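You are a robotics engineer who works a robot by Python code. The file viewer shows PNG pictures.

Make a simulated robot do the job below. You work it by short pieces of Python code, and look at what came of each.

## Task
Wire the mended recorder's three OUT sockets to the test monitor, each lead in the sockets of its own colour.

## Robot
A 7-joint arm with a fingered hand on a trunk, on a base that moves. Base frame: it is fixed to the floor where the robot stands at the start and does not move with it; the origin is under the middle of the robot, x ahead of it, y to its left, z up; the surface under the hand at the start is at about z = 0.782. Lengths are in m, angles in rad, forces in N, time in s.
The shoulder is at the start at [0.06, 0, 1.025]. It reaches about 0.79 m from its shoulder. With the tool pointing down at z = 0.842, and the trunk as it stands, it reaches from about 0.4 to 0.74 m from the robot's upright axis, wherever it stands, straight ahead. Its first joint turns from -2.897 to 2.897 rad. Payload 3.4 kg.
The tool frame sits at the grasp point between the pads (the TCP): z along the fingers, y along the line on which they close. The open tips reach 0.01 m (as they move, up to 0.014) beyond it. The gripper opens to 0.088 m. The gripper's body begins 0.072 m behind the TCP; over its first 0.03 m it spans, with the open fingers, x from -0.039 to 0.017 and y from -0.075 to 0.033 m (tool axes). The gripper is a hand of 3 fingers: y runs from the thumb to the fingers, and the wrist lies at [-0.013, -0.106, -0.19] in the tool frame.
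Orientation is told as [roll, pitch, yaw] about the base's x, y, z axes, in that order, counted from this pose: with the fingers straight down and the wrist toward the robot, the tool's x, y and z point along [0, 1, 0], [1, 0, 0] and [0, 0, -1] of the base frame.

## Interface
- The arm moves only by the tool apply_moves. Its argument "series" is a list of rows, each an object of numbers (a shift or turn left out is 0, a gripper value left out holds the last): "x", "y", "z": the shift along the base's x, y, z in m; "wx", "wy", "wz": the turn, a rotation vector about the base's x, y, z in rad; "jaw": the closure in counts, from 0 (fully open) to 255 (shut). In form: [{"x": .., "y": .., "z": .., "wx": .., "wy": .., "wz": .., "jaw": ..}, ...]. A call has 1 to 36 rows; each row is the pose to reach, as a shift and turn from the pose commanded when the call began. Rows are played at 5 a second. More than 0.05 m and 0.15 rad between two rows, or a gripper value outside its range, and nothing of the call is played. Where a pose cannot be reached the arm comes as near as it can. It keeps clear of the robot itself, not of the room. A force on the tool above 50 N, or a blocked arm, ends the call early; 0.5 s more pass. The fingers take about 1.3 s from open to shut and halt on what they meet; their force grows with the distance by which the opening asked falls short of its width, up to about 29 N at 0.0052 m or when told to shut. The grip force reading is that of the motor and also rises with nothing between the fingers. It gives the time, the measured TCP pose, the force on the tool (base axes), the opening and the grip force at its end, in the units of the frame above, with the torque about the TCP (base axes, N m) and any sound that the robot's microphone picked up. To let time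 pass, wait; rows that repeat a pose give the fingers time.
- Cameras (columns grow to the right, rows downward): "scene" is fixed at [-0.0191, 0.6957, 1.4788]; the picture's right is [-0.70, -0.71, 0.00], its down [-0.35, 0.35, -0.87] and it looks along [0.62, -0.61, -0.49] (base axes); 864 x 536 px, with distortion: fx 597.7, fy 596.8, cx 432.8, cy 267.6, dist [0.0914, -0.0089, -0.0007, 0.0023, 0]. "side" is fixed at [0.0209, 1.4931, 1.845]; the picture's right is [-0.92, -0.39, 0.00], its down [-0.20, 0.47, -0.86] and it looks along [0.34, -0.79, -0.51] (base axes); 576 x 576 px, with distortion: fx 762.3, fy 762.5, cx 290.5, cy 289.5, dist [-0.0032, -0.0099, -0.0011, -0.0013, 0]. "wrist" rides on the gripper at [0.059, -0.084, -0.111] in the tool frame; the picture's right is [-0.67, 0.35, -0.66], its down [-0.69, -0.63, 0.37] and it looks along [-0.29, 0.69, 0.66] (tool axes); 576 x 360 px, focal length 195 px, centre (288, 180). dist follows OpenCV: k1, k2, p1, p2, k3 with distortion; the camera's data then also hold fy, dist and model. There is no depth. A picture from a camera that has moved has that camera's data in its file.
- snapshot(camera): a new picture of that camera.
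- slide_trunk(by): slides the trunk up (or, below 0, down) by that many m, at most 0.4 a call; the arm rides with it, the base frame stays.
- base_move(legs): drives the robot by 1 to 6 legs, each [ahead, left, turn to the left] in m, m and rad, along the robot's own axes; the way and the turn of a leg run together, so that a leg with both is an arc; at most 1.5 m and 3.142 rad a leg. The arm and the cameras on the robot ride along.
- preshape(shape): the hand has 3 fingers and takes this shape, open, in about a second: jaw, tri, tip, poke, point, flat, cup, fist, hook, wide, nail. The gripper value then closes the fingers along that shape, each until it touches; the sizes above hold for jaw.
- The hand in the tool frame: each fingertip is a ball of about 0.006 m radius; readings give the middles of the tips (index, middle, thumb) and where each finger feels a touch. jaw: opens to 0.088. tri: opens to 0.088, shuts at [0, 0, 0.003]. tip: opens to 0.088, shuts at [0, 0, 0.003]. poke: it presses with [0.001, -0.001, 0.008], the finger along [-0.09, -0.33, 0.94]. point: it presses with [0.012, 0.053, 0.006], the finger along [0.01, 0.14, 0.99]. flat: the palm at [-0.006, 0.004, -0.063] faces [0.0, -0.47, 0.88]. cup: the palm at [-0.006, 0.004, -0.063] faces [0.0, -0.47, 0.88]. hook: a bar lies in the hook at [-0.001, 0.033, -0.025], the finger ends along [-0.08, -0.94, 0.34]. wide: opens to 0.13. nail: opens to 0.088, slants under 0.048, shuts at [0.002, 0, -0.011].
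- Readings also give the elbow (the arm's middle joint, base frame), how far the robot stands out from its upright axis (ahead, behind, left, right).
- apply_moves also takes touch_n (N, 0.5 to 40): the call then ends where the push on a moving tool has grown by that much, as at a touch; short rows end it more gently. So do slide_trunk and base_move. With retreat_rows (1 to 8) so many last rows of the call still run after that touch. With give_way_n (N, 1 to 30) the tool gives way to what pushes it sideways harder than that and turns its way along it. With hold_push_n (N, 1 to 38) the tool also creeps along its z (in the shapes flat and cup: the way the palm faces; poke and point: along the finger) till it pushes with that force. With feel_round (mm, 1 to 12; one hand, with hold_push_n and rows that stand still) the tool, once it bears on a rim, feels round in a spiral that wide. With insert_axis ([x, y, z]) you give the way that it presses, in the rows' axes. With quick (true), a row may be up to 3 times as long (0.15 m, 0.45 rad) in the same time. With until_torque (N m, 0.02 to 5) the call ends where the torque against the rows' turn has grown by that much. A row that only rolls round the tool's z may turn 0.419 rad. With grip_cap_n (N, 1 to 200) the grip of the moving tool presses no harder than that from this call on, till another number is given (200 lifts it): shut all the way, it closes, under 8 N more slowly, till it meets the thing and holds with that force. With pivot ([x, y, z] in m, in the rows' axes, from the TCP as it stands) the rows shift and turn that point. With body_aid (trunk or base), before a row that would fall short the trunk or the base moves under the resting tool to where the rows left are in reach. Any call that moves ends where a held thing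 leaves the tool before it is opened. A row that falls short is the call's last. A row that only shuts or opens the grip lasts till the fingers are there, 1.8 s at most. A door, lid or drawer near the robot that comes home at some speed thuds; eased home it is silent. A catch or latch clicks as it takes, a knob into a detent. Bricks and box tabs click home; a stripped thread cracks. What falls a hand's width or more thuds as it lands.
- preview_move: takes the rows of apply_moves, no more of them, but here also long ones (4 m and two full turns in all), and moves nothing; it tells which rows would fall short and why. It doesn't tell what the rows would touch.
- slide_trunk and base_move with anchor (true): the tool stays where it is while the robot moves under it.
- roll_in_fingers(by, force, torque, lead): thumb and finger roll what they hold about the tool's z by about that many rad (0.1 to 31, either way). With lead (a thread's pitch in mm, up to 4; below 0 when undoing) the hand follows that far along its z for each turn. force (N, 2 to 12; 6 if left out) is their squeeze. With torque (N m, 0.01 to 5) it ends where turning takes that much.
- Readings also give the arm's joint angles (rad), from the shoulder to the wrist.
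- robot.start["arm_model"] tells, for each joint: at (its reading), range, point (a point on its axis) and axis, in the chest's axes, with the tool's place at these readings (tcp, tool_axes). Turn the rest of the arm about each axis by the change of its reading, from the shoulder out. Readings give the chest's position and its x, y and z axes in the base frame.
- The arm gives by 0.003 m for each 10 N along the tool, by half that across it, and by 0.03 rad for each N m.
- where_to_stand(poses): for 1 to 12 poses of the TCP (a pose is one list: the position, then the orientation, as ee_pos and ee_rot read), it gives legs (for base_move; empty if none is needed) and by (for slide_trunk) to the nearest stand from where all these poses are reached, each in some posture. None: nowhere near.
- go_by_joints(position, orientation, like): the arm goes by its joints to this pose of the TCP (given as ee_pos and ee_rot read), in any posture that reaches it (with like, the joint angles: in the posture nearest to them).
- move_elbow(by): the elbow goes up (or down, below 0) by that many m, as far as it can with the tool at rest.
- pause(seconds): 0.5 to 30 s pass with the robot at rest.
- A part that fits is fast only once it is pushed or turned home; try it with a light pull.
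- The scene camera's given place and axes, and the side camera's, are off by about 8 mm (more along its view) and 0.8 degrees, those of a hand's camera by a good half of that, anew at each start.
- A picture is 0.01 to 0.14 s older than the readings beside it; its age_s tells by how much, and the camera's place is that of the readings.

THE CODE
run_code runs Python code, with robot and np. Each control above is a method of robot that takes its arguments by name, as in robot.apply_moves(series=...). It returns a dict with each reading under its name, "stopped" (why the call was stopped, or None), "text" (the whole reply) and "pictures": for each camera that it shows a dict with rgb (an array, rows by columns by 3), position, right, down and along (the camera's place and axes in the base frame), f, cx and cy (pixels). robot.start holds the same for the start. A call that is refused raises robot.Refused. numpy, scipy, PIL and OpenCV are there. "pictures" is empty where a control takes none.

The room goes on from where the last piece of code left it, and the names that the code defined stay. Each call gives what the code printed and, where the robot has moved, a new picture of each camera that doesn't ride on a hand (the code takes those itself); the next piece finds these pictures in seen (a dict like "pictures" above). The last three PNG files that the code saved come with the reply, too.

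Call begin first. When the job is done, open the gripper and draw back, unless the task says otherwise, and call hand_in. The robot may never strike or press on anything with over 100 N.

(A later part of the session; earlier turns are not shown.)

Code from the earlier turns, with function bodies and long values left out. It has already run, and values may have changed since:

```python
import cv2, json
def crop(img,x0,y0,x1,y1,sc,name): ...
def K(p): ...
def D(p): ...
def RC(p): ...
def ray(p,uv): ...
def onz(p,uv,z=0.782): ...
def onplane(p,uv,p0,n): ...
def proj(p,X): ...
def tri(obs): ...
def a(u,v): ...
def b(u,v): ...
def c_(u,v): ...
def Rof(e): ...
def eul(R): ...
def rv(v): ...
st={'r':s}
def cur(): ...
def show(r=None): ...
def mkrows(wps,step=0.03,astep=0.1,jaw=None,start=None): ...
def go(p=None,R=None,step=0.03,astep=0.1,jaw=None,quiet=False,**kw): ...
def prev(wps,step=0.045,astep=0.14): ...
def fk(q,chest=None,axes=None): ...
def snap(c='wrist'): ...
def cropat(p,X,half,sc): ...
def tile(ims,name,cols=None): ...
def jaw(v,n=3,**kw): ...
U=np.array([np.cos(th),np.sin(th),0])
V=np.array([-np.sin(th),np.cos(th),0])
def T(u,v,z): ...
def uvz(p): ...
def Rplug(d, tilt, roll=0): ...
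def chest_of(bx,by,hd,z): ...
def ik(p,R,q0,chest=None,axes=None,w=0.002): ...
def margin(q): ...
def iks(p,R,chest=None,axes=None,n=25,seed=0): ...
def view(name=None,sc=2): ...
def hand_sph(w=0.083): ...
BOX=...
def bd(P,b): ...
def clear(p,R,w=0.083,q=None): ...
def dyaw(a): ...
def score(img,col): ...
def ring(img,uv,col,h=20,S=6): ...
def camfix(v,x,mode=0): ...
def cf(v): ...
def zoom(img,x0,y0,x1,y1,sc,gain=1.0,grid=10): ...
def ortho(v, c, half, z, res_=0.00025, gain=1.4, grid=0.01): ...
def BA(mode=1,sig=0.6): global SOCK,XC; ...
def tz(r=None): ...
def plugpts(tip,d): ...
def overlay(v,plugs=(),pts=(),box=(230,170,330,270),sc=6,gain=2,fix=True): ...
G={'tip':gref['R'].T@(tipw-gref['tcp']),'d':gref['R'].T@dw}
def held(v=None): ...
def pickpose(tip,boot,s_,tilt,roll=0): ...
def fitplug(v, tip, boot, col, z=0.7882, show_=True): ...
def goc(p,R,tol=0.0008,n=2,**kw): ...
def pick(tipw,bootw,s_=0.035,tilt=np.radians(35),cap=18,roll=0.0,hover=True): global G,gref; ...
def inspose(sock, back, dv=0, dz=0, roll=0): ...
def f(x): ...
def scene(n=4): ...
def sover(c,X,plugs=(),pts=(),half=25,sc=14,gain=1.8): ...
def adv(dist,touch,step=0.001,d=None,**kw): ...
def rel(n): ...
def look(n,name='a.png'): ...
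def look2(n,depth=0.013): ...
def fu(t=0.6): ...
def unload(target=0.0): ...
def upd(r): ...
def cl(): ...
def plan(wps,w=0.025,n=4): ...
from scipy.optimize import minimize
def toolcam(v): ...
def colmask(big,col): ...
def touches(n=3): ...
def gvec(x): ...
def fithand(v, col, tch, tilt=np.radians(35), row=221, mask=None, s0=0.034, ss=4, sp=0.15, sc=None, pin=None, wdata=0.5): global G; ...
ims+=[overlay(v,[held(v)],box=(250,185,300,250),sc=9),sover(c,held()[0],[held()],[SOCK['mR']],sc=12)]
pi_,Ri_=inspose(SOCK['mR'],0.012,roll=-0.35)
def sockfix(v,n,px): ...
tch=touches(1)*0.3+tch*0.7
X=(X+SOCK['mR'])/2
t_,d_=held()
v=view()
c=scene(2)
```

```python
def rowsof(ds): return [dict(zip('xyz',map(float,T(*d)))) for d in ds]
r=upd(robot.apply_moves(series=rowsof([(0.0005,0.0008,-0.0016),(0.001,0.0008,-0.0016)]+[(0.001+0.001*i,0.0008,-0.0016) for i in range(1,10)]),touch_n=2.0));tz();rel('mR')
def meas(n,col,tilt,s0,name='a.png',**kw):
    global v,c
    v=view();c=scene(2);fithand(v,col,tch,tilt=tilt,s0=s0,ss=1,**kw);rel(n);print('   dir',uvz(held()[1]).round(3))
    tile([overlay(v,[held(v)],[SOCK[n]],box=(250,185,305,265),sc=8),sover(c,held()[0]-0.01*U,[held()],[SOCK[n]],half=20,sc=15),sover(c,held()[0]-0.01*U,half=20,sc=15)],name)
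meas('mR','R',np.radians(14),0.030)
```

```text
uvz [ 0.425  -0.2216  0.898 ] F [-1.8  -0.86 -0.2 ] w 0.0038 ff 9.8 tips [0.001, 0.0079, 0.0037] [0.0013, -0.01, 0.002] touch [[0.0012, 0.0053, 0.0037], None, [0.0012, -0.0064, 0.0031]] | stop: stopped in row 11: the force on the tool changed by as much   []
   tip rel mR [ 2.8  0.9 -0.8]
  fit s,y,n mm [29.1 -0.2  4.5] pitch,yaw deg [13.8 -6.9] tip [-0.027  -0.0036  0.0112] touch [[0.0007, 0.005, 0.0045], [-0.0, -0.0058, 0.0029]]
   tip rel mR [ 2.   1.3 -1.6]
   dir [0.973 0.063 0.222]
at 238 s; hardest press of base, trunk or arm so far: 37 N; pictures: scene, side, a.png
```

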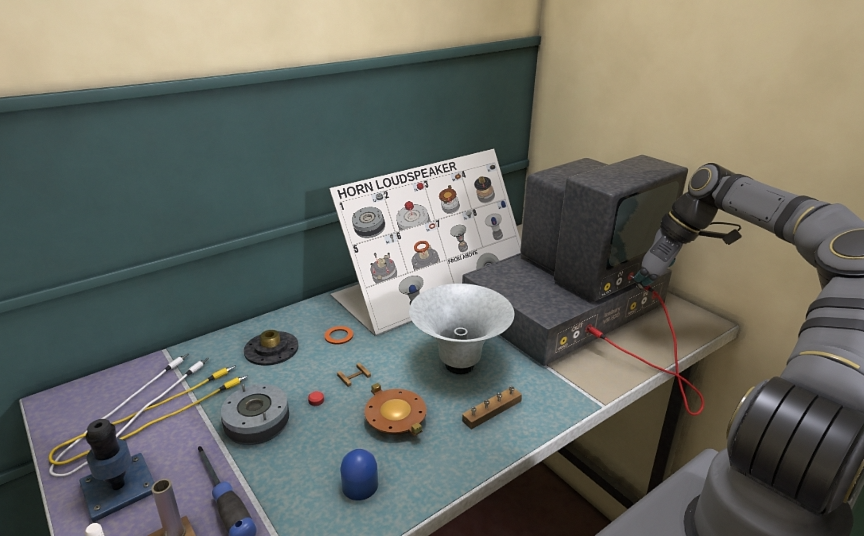

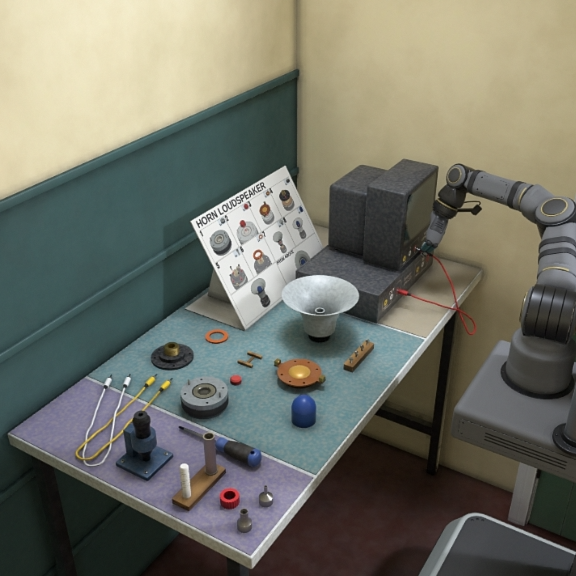

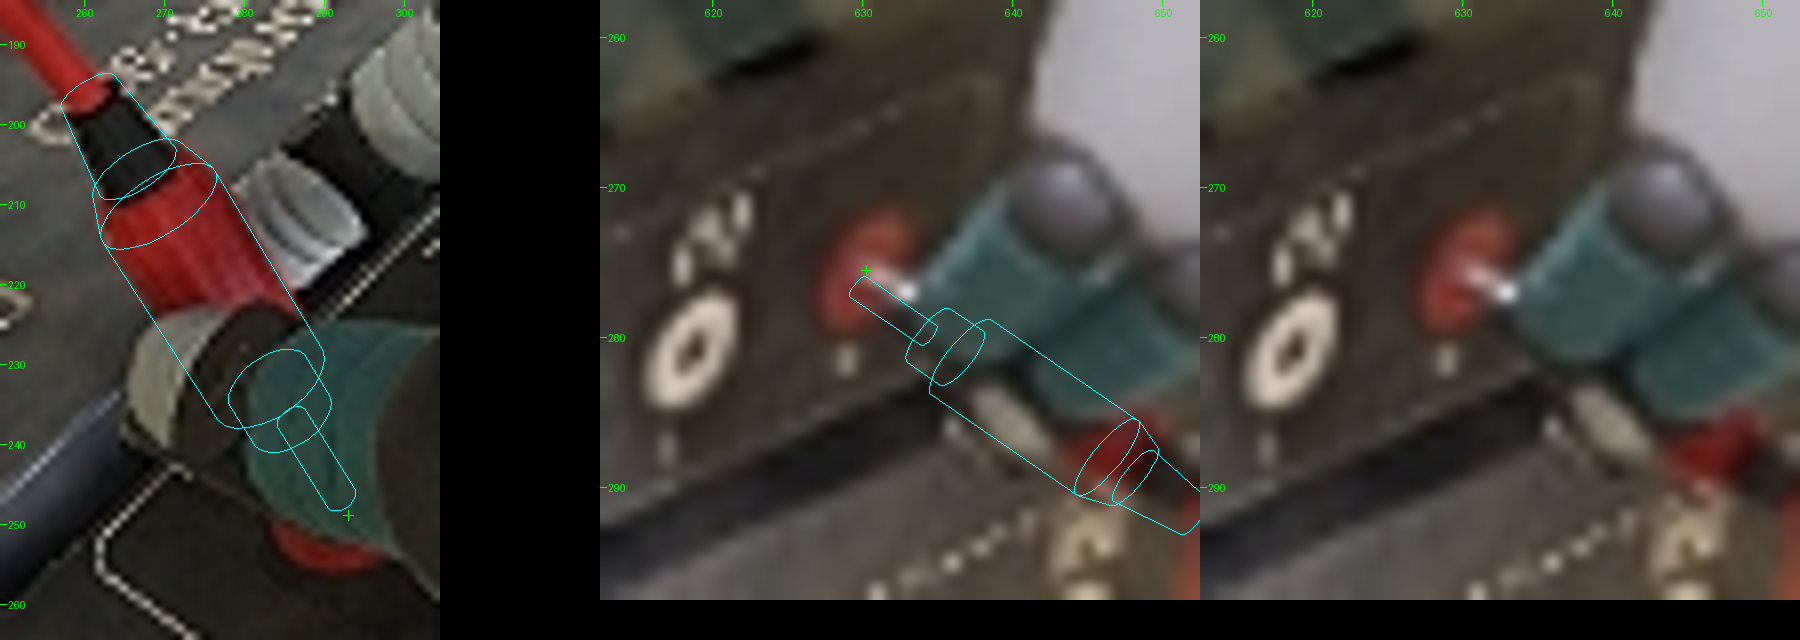

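```python
r=upd(robot.apply_moves(series=rowsof([(0.0004*i,0.0001*i,0.0008*i) for i in range(1,9)]),touch_n=4.0));tz();rel('mR')
meas('mR','R',np.radians(22),0.029)
t_,d_=held();print('pinch rel',(uvz(t_-0.029*d_-SOCK['mR'])*1000).round(1))
```

```text
uvz [ 0.4266 -0.2212  0.9044] F [-2.59  0.44 -2.  ] w 0.0041 ff 17.7 tips [0.001, 0.0079, 0.0037] [0.0012, -0.009, 0.0019] touch [[0.0014, 0.006, 0.0043], None, [0.0011, -0.0062, 0.0021]] | stop: stopped in row 8: the force on the tool changed by as much a  []
   tip rel mR [3.6 1.8 4.8]
  fit s,y,n mm [28.8  0.   3.6] pitch,yaw deg [28.3 -4.7] tip [-0.0235 -0.0023  0.0168] touch [[0.0007, 0.005, 0.0045], [-0.0, -0.0058, 0.0029]]
   tip rel mR [ 2.9  0.7 -1.8]
   dir [ 0.999  0.015 -0.028]
pinch rel [-26.    0.3  -0.9]
at 240 s; hardest press of base, trunk or arm so far: 37 N; pictures: scene, side, a.png
```

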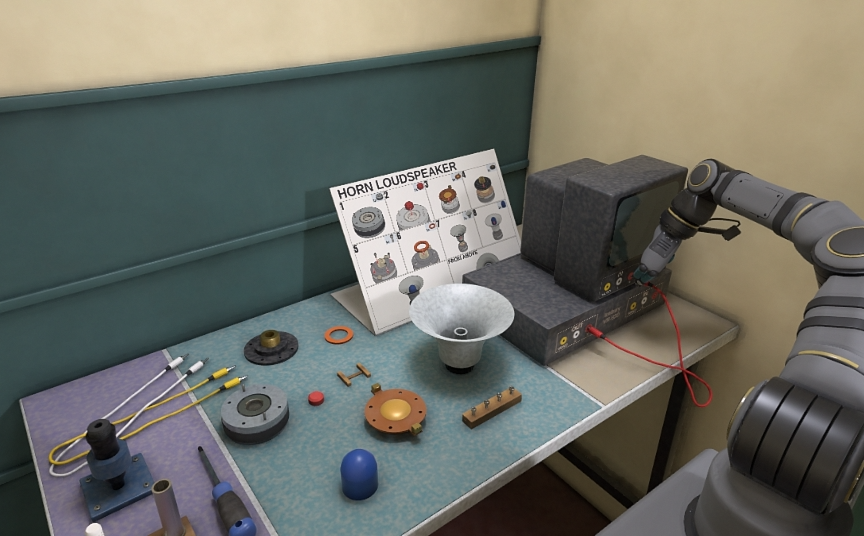

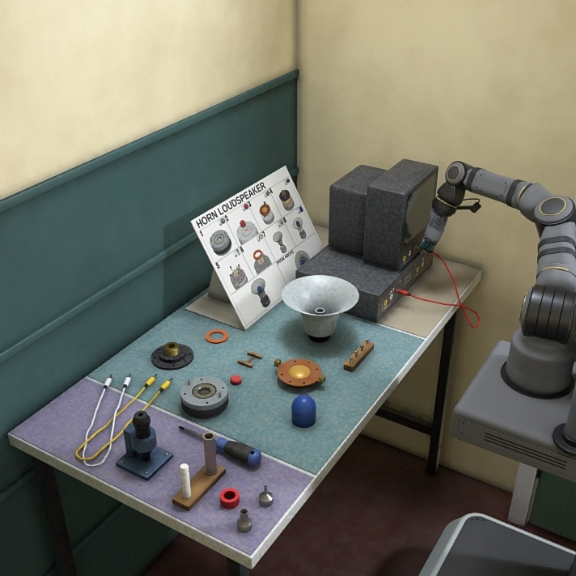

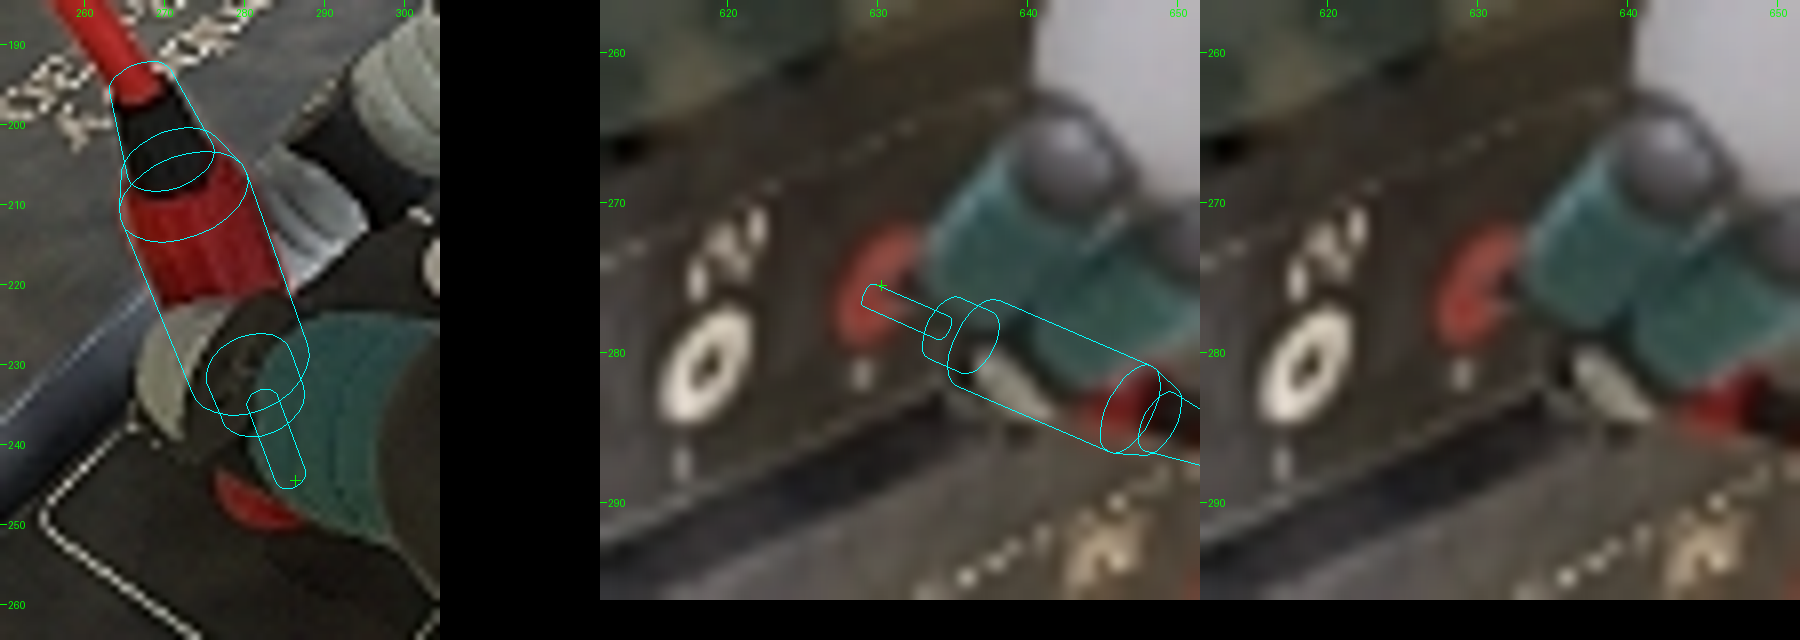

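```python
def pushhome(n,maxd=0.021,fmax=15):
    for i in range(7):
        dep=(held()[0]-SOCK[n])@U;F=fu(0.5)
        print('   depth',round(dep*1000,1),'F',F.round(1))
        if dep>maxd or -F[0]>fmax: print('   no snap');return False
        r=adv(0.006 if dep<0.007 else 0.004,float(np.clip(fmax+F[0],4,12)))
        if 'heard' in r['text']: tz();rel(n);return True
    return False
ok=pushhome('mR');cl()
tile(look2('mR'),'a.png')
```

```text
depth 2.9 F [-3.  -0.3 -1.2]
   depth 6.3 F [-7.6  1.3 -1.2]
  !! heard: snap
uvz [ 0.4362 -0.2232  0.9045] F [-9.47  0.57 -0.9 ] w 0.0034 ff 18.6 tips [0.0008, 0.0099, 0.004] [0.0005, -0.0081, 0.002] touch [[-0.0002, 0.006, 0.0037], None, [0.0013, -0.0057, 0.0007]] | stop:   ['heard: snap']
   tip rel mR [12.5 -1.2 -1.7]
  clear {'rec': (0.03, 0), 'mon': (0.006, 1)} q [1.382, 1.194, 1.258, 1.045, -0.621, 1.389, -2.367] elbow [ 0.102 -0.115  1.112]
at 244 s; hardest press of base, trunk or arm so far: 37 N; pictures: scene, side, a.png
```

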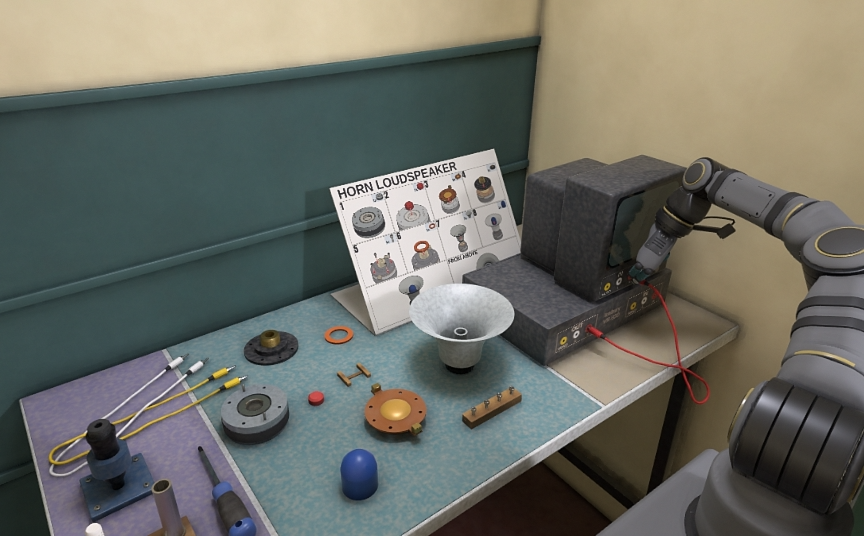

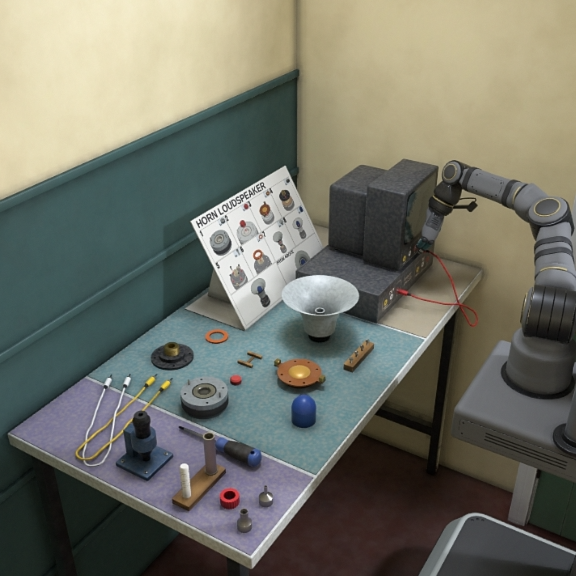

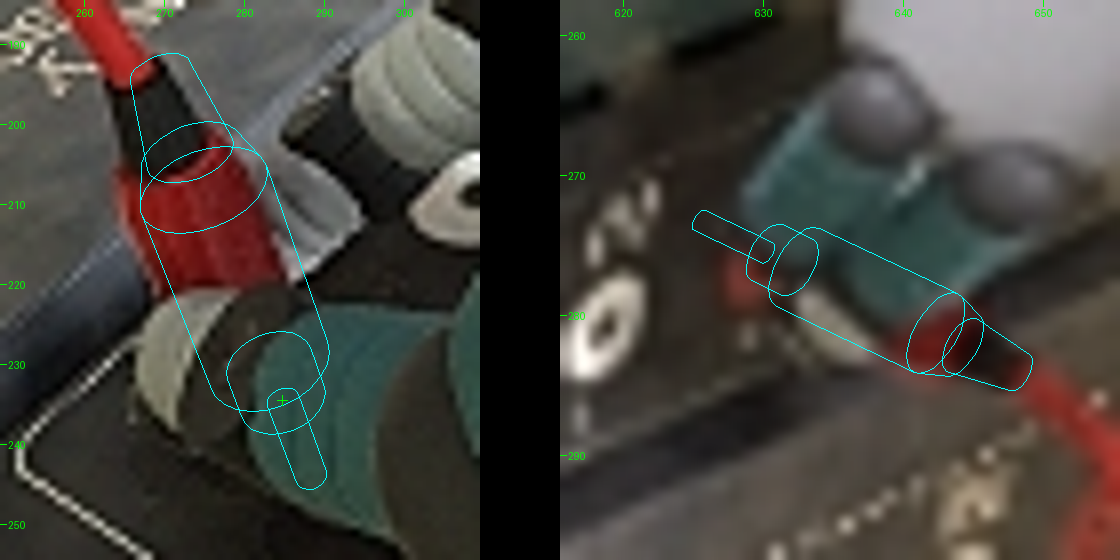

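```python
def finish(n,jw=195,up=None):
    F=fu(0.5);r=adv(0.003,float(np.clip(13+F[0],2,8)));print('  last push F',fu(0.5).round(1));rel(n)
    unload(0);unload(2.5);rel(n)
    adv(0.0008,None);print(fu(0.5))
    r=jaw(jw,3);tz()
    up=-cur()[1][:,2] if up is None else up
    r=adv(0.035,3.0,step=0.004,d=up);tz()
finish('mR')
go(T(0.35,-0.17,0.97),Rplug(dyaw(-1.0),0.4,-0.2),step=0.02,quiet=True);tz();cl()
v=view('b.png')
c=scene(3)
tile([overlay(v,[(SOCK[n]+0.013*U,U)],box=tuple(np.r_[proj(cf(v),SOCK[n]-0.02*U)[0]-35,proj(cf(v),SOCK[n]-0.02*U)[0]+35].astype(int).clip(0)),sc=8) for n in ('oR','mR')]+[sover(c,SOCK[n]-0.015*U,[(SOCK[n]+0.013*U,U)],[],half=20) for n in ('oR','mR')],'a.png',2)
```

```text
last push F [-6.7  0.7 -0.6]
   tip rel mR [13.9  0.8 -1.1]
unloaded -0.744261108680607 [ 0.4356 -0.2214  0.9039]
unloaded 1.9433015441047392 [ 0.4352 -0.2216  0.9037]
   tip rel mR [11.5  0.3 -2.5]
[2.1865 0.3213 1.07  ]
uvz [ 0.4353 -0.2233  0.9031] F [0.71 0.26 0.31] w 0.0214 ff 0.1 tips [0.0005, 0.0166, 0.0026] [-0.0007, -0.017, 0.0032] touch None | stop:   []
uvz [ 0.4213 -0.2127  0.9335] F [ 0.42 -0.85  0.5 ] w 0.0214 ff 0.1 tips [0.0005, 0.0166, 0.0026] [-0.0007, -0.017, 0.0032] touch None | stop:   []
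uvz [ 0.3493 -0.1702  0.9704] F [ 0.59 -0.62  0.  ] w 0.0214 ff 0.0 tips [0.0005, 0.0166, 0.0026] [-0.0007, -0.017, 0.0032] touch None | stop:   []
  clear {} q [2.075, 0.552, 1.471, 1.915, -0.284, 0.703, -1.319] elbow [-0.012 -0.016  1.246]
at 261 s; hardest press of base, trunk or arm so far: 37 N; pictures: scene, side, b.png, a.png
```

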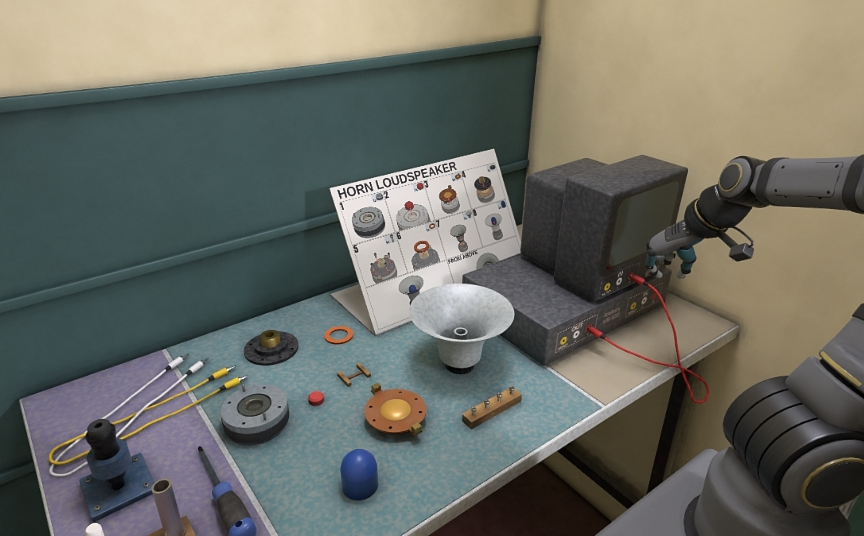

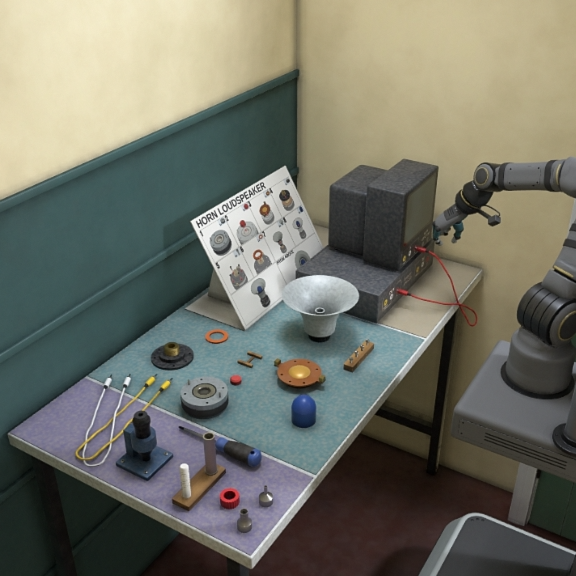

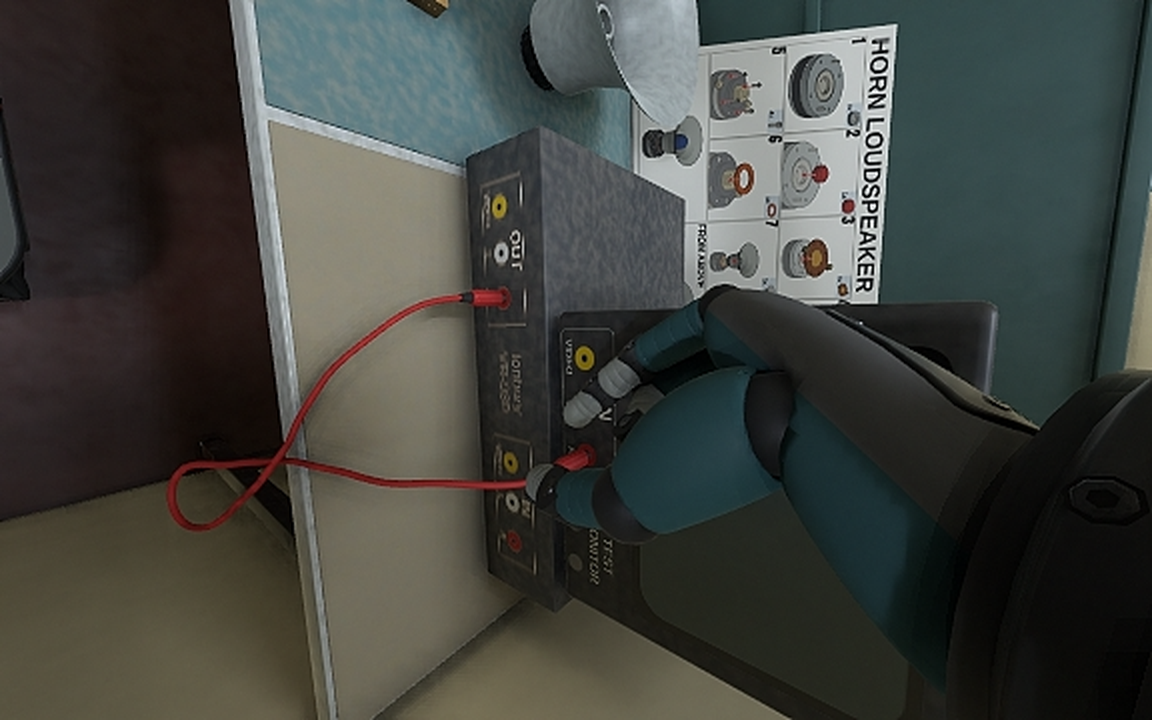

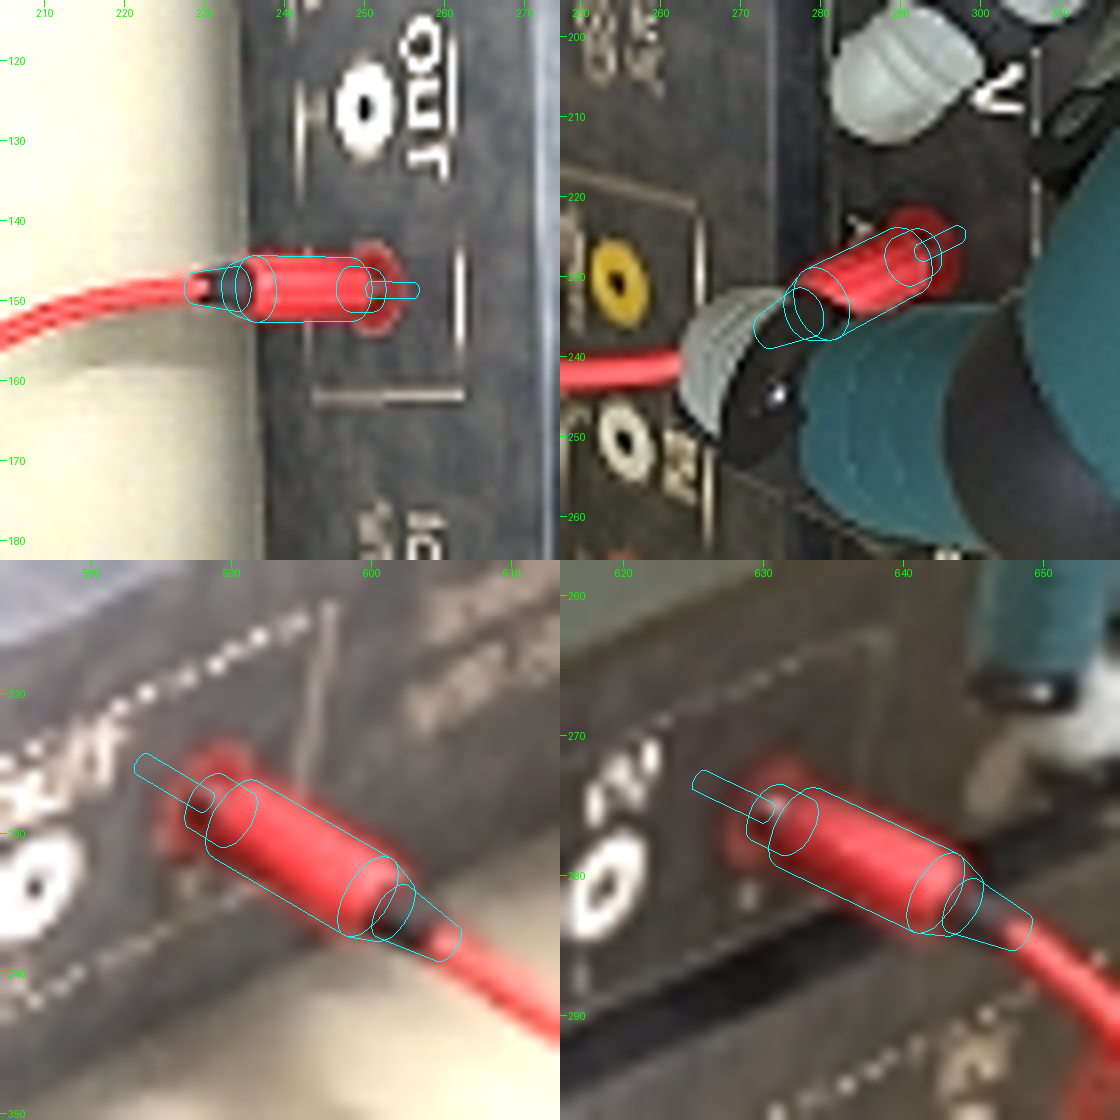

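```python
go(T(0.33,0.0,1.12),Rplug(-V,0.2),quiet=True);cl()
cS=scene(2);cD=snap('side')
print('platform corner',uvz(tri([(cS,(712,450)),(cD,(500,342))])[0]),uvz(np.array(st['r']['chest position'])),st['r']['stands out'])
# side camera calibration from shared points
pairs={'viseTop':((101,425),(141,414)),'hornC':((460,331),(319,310)),'redcap':((316,396),(236,379)),'bluetop':((359,452),(303,396)),'tube':((162,486),(209,437)),'whiterod':((94,528),(185,467)),'brass':((270,334),(172,346)),'ring':((339,334),(217,336)),'magnet':((255,406),(204,392)),'dome':((396,408),(299,372)),'sdtip':((200,448),(180,427)),'w1':((175.5,362.5),(107.5,382.5)),'y2':((231.5,383),(165.3,385))}
for n,(a1,b1) in pairs.items():
    X,e=tri([(cS,a1),(cD,b1)]);print(n,uvz(X).round(3),e)
for n,px in {'strip1':(470,428),'strip2':(522,400),'blue base':(360,490),'sd handle':(240,525),'tableBL':(20,399)}.items(): print(n,uvz(onz(cS,px)).round(3))
```

```text
clear {} q [2.553, 0.67, 2.513, 2.033, -0.581, 1.028, 0.003] elbow [-0.08   0.026  1.246]
platform corner [0.1338 0.0209 0.8628] [-0.0357  0.1198  1.0245] [0.404, 0.276, 0.278, 0.264]
viseTop [0.623 0.673 0.909] [array([-0. , -3.1]), array([0.7, 1.9])]
hornC [0.547 0.122 0.866] [array([-0.1, -2.2]), array([0.4, 1.5])]
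redcap [0.616 0.377 0.801] [array([-0.1, -1.7]), array([0.4, 1.1])]
bluetop [0.427 0.403 0.848] [array([-0.4, -2.7]), array([0.7, 1.5])]
tube [0.493 0.638 0.886] [array([-0.1, -2.3]), array([0.6, 1.2])]
whiterod [0.491 0.713 0.874] [array([-0.1, -2.3]), array([0.6, 1.2])]
brass [0.795 0.377 0.826] [array([ 0. , -1.6]), array([0.3, 1.2])]
ring [0.756 0.255 0.797] [array([-0. , -1.7]), array([0.3, 1.3])]
magnet [0.63  0.474 0.824] [array([-0.1, -2.3]), array([0.5, 1.5])]
dome [0.503 0.29  0.809] [array([-0.2, -1.6]), array([0.4, 0.9])]
sdtip [0.625 0.566 0.796] [array([-0.2, -2.8]), array([0.7, 1.7])]
w1 [0.854 0.533 0.798] [array([ 0. , -2.2]), array([0.5, 1.6])]
y2 [0.737 0.475 0.8  ] [array([-0.1, -2.4]), array([0.5, 1.7])]
strip1 [0.415 0.206 0.782]
strip2 [0.413 0.092 0.782]
blue base [0.417 0.411 0.782]
sd handle [0.466 0.567 0.782]
tableBL [0.926 0.76  0.782]
at 264 s; hardest press of base, trunk or arm so far: 37 N; pictures: scene, side
```

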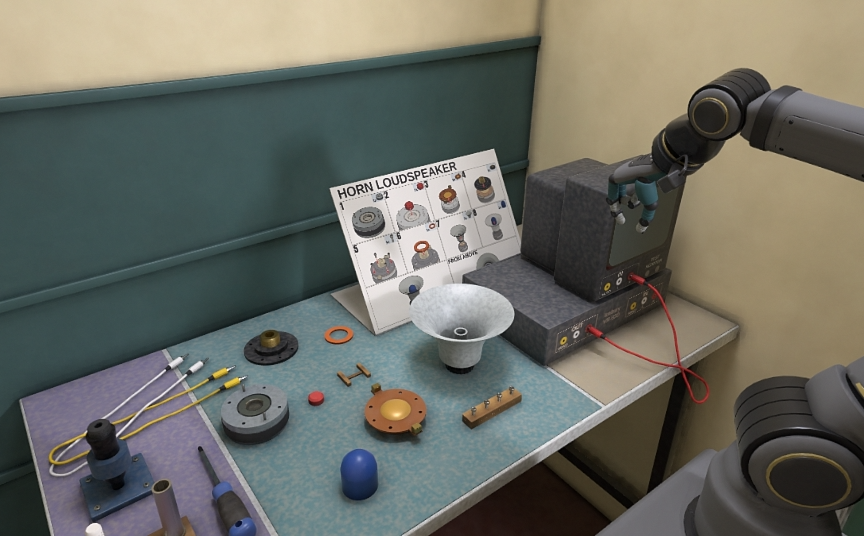

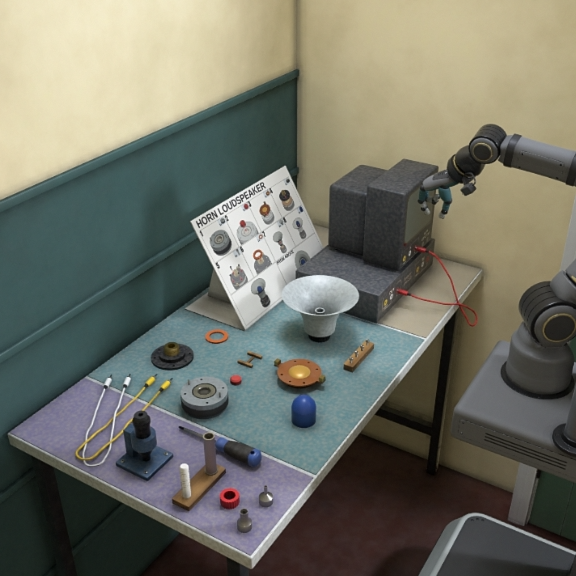

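```python
BOX.update({'vise':((0.565,0.635,0.78),(0.68,0.745,0.915)),'tubes':((0.465,0.61,0.78),(0.52,0.74,0.885)),'magnet':((0.575,0.42,0.78),(0.685,0.53,0.835)),'brass':((0.745,0.325,0.78),(0.85,0.43,0.825)),'blue':((0.395,0.38,0.78),(0.455,0.435,0.845)),'strip':((0.41,0.085,0.78),(0.445,0.21,0.81)),'poster':((0.70,-0.25,0.78),(0.94,0.22,1.11))})
r=upd(robot.base_move(legs=[[0.0,0.32,0.0],[0.085,0,0]]));print(r['stopped'],r['robot x, y, heading'],uvz(np.array(r['chest position'])),r['stands out']);tz();cl()
p1=T(0.62,0.48,1.08);R1=Rplug(-V,0.1,0.0)
for q in iks(p1,R1,n=10)[:4]: print(q.round(2),round(margin(q),2),uvz(fk(q)[0][3]).round(2))
plan([(p1,R1)])
```

```text
None [0.1133, 0.4217, -0.142] [0.0502 0.4359 1.0236] [0.404, 0.258, 0.268, 0.275]
uvz [0.4173 0.3131 1.1202] F [ 0.82 -0.79  0.6 ] w 0.0214 ff 0.0 tips [0.0005, 0.0166, 0.0026] [-0.0007, -0.017, 0.0032] touch None | stop:   []
  clear {} q [2.555, 0.672, 2.513, 2.033, -0.581, 1.03, 0.003] elbow [0.004 0.345 1.246]
[-0.18  0.24 -0.07  1.44 -0.18  0.84  0.17] 1.12 [0.2  0.45 1.27]
[ 0.67  0.38  1.04  1.44 -0.69  0.94  0.45] 1.07 [0.22 0.39 1.26]
[ 0.85  0.86  1.68  1.44  1.79 -1.29 -2.45] 0.55 [0.26 0.31 1.2 ]
[-1.05  1.05 -1.85  1.44 -1.82 -1.28  2.56] 0.44 [0.25 0.61 1.16]
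  plan q [ 0.84  0.6   1.41  1.44 -1.02  1.09  0.6 ] err 0.0 margin 0.92 elbow [0.24 0.35 1.24]
  plan clear {}
at 267 s; hardest press of base, trunk or arm so far: 37 N; pictures: scene, side
```

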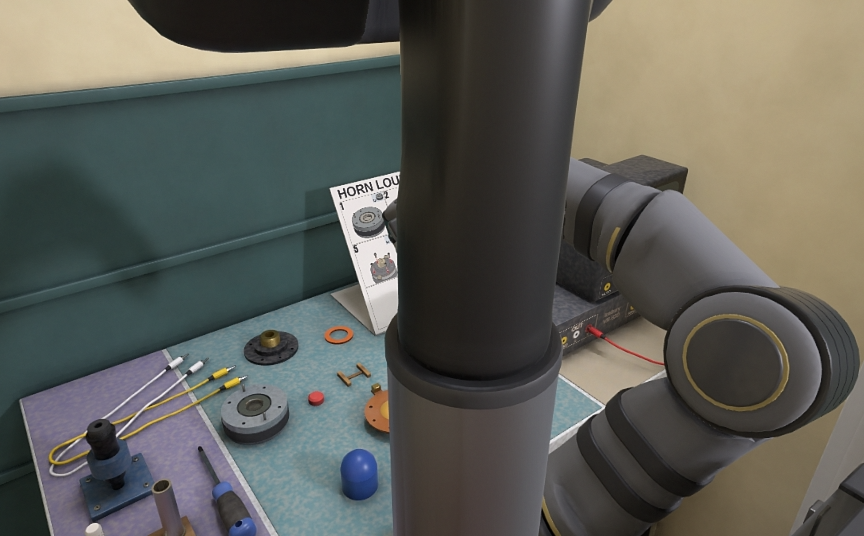

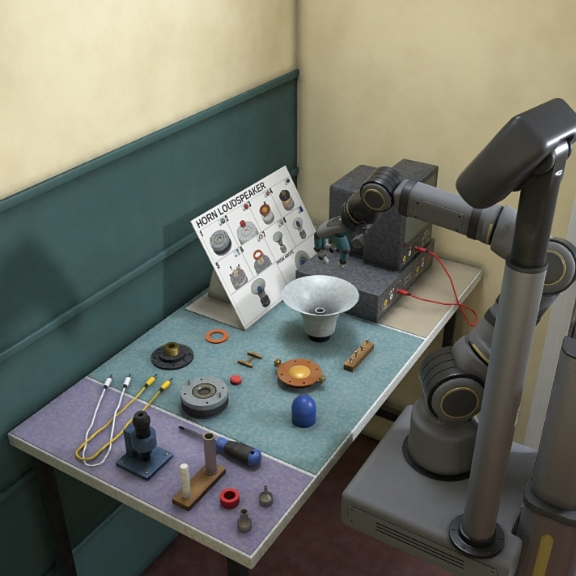

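```python
go(p1,R1,quiet=True);cl()
va=view('a.png')
p2=T(0.76,0.56,0.97);R2=Rplug(-V,0.0,-0.0)
plan([(p2,R2)])
```

```text
clear {} q [2.21, -0.384, 2.087, 1.433, 0.312, 0.867, -0.136] elbow [0.204 0.512 1.26 ]
  plan q [ 2.67 -1.23  1.89  0.5   1.14  1.07 -0.01] err 0.0005 margin 0.19 elbow [0.35 0.52 1.1 ]
  plan clear {}
at 269 s; hardest press of base, trunk or arm so far: 37 N; pictures: scene, side, a.png
```

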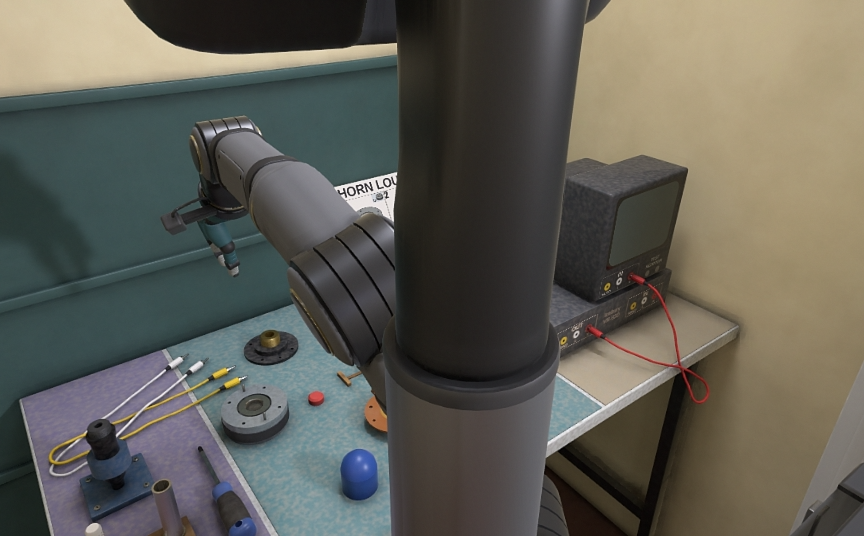

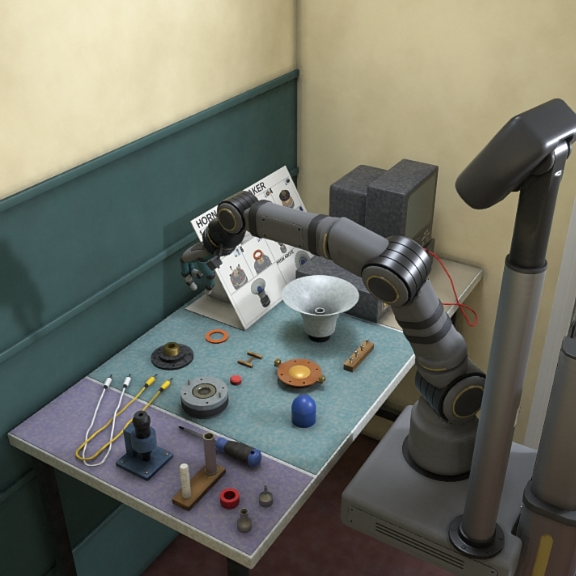

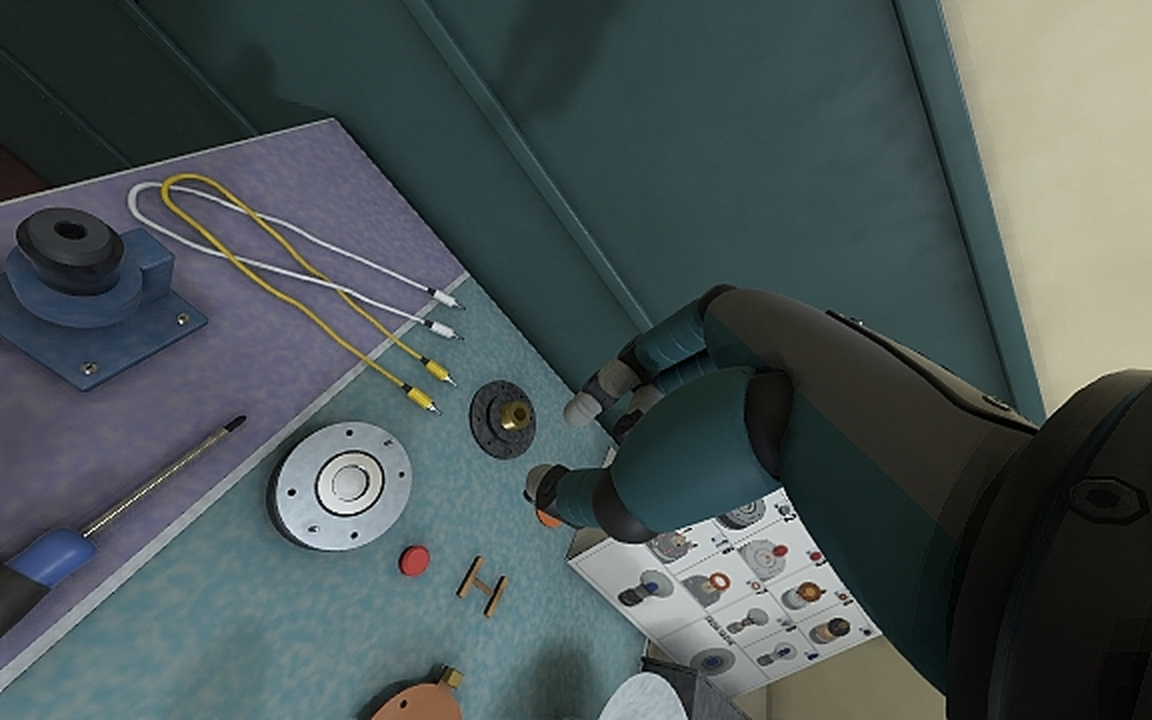

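```python
p1=T(0.58,0.48,1.12)
go(p1,R1,quiet=True)
q,e=ik(p1,R1,np.array([-0.18,0.24,-0.07,1.44,-0.18,0.84,0.17]));print(q)
r=upd(robot.go_by_joints(position=p1.tolist(),orientation=eul(R1).tolist(),like=q.tolist()));show();cl()
p2=T(0.73,0.56,0.97)
plan([(p2,R2)])
go(p2,R2,quiet=True);tz();cl()
vb=view('a.png')
ortho(cf(vb),(0.76,0.60),0.19,0.786,0.0004,gain=1.3,grid=0.02).save('b.png')
ortho(cf(va),(0.62,0.45),0.36,0.783,0.0007,gain=1.3,grid=0.05).save('c.png')
```

```text
[-0.1948  0.0828 -0.0597  1.5023 -0.1941  0.9306  0.1673]
{'stopped': None, 't': 273.6, 'ee_pos': [0.6427, 0.3935, 1.1196], 'ee_rot': [-0.096, 0.001, -0.137], 'force': [0.5, 0.7, 0.1], 'ft_torque': [0.02, 0.0, -0.01], 'width': 0.0214, 'finger_force': 0.0, 'joint angles': [-0.014, 0.086, 0.129, 1.504, -0.209, 0.927, 0.173], 'elbow': [0.2269, 0.4136, 1.2813]}
   extra {'hardest press of base, trunk or arm so far': '37 N'}
  clear {} q [-0.014, 0.086, 0.129, 1.504, -0.209, 0.927, 0.173] elbow [0.166 0.441 1.281]
  plan q [-0.16  0.82  0.11  0.92 -0.29  0.78  0.35] err 0.0 margin 0.89 elbow [0.32 0.47 1.18]
  plan clear {}
uvz [0.7299 0.558  0.9715] F [-0.34 -1.16 -0.6 ] w 0.0214 ff 0.1 tips [0.0005, 0.0166, 0.0026] [-0.0007, -0.017, 0.0032] touch None | stop:   []
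  clear {} q [-0.155, 0.808, 0.117, 0.934, -0.307, 0.784, 0.361] elbow [0.319 0.472 1.179]
at 276 s; hardest press of base, trunk or arm so far: 37 N; pictures: scene, side, a.png, b.png, c.png
```

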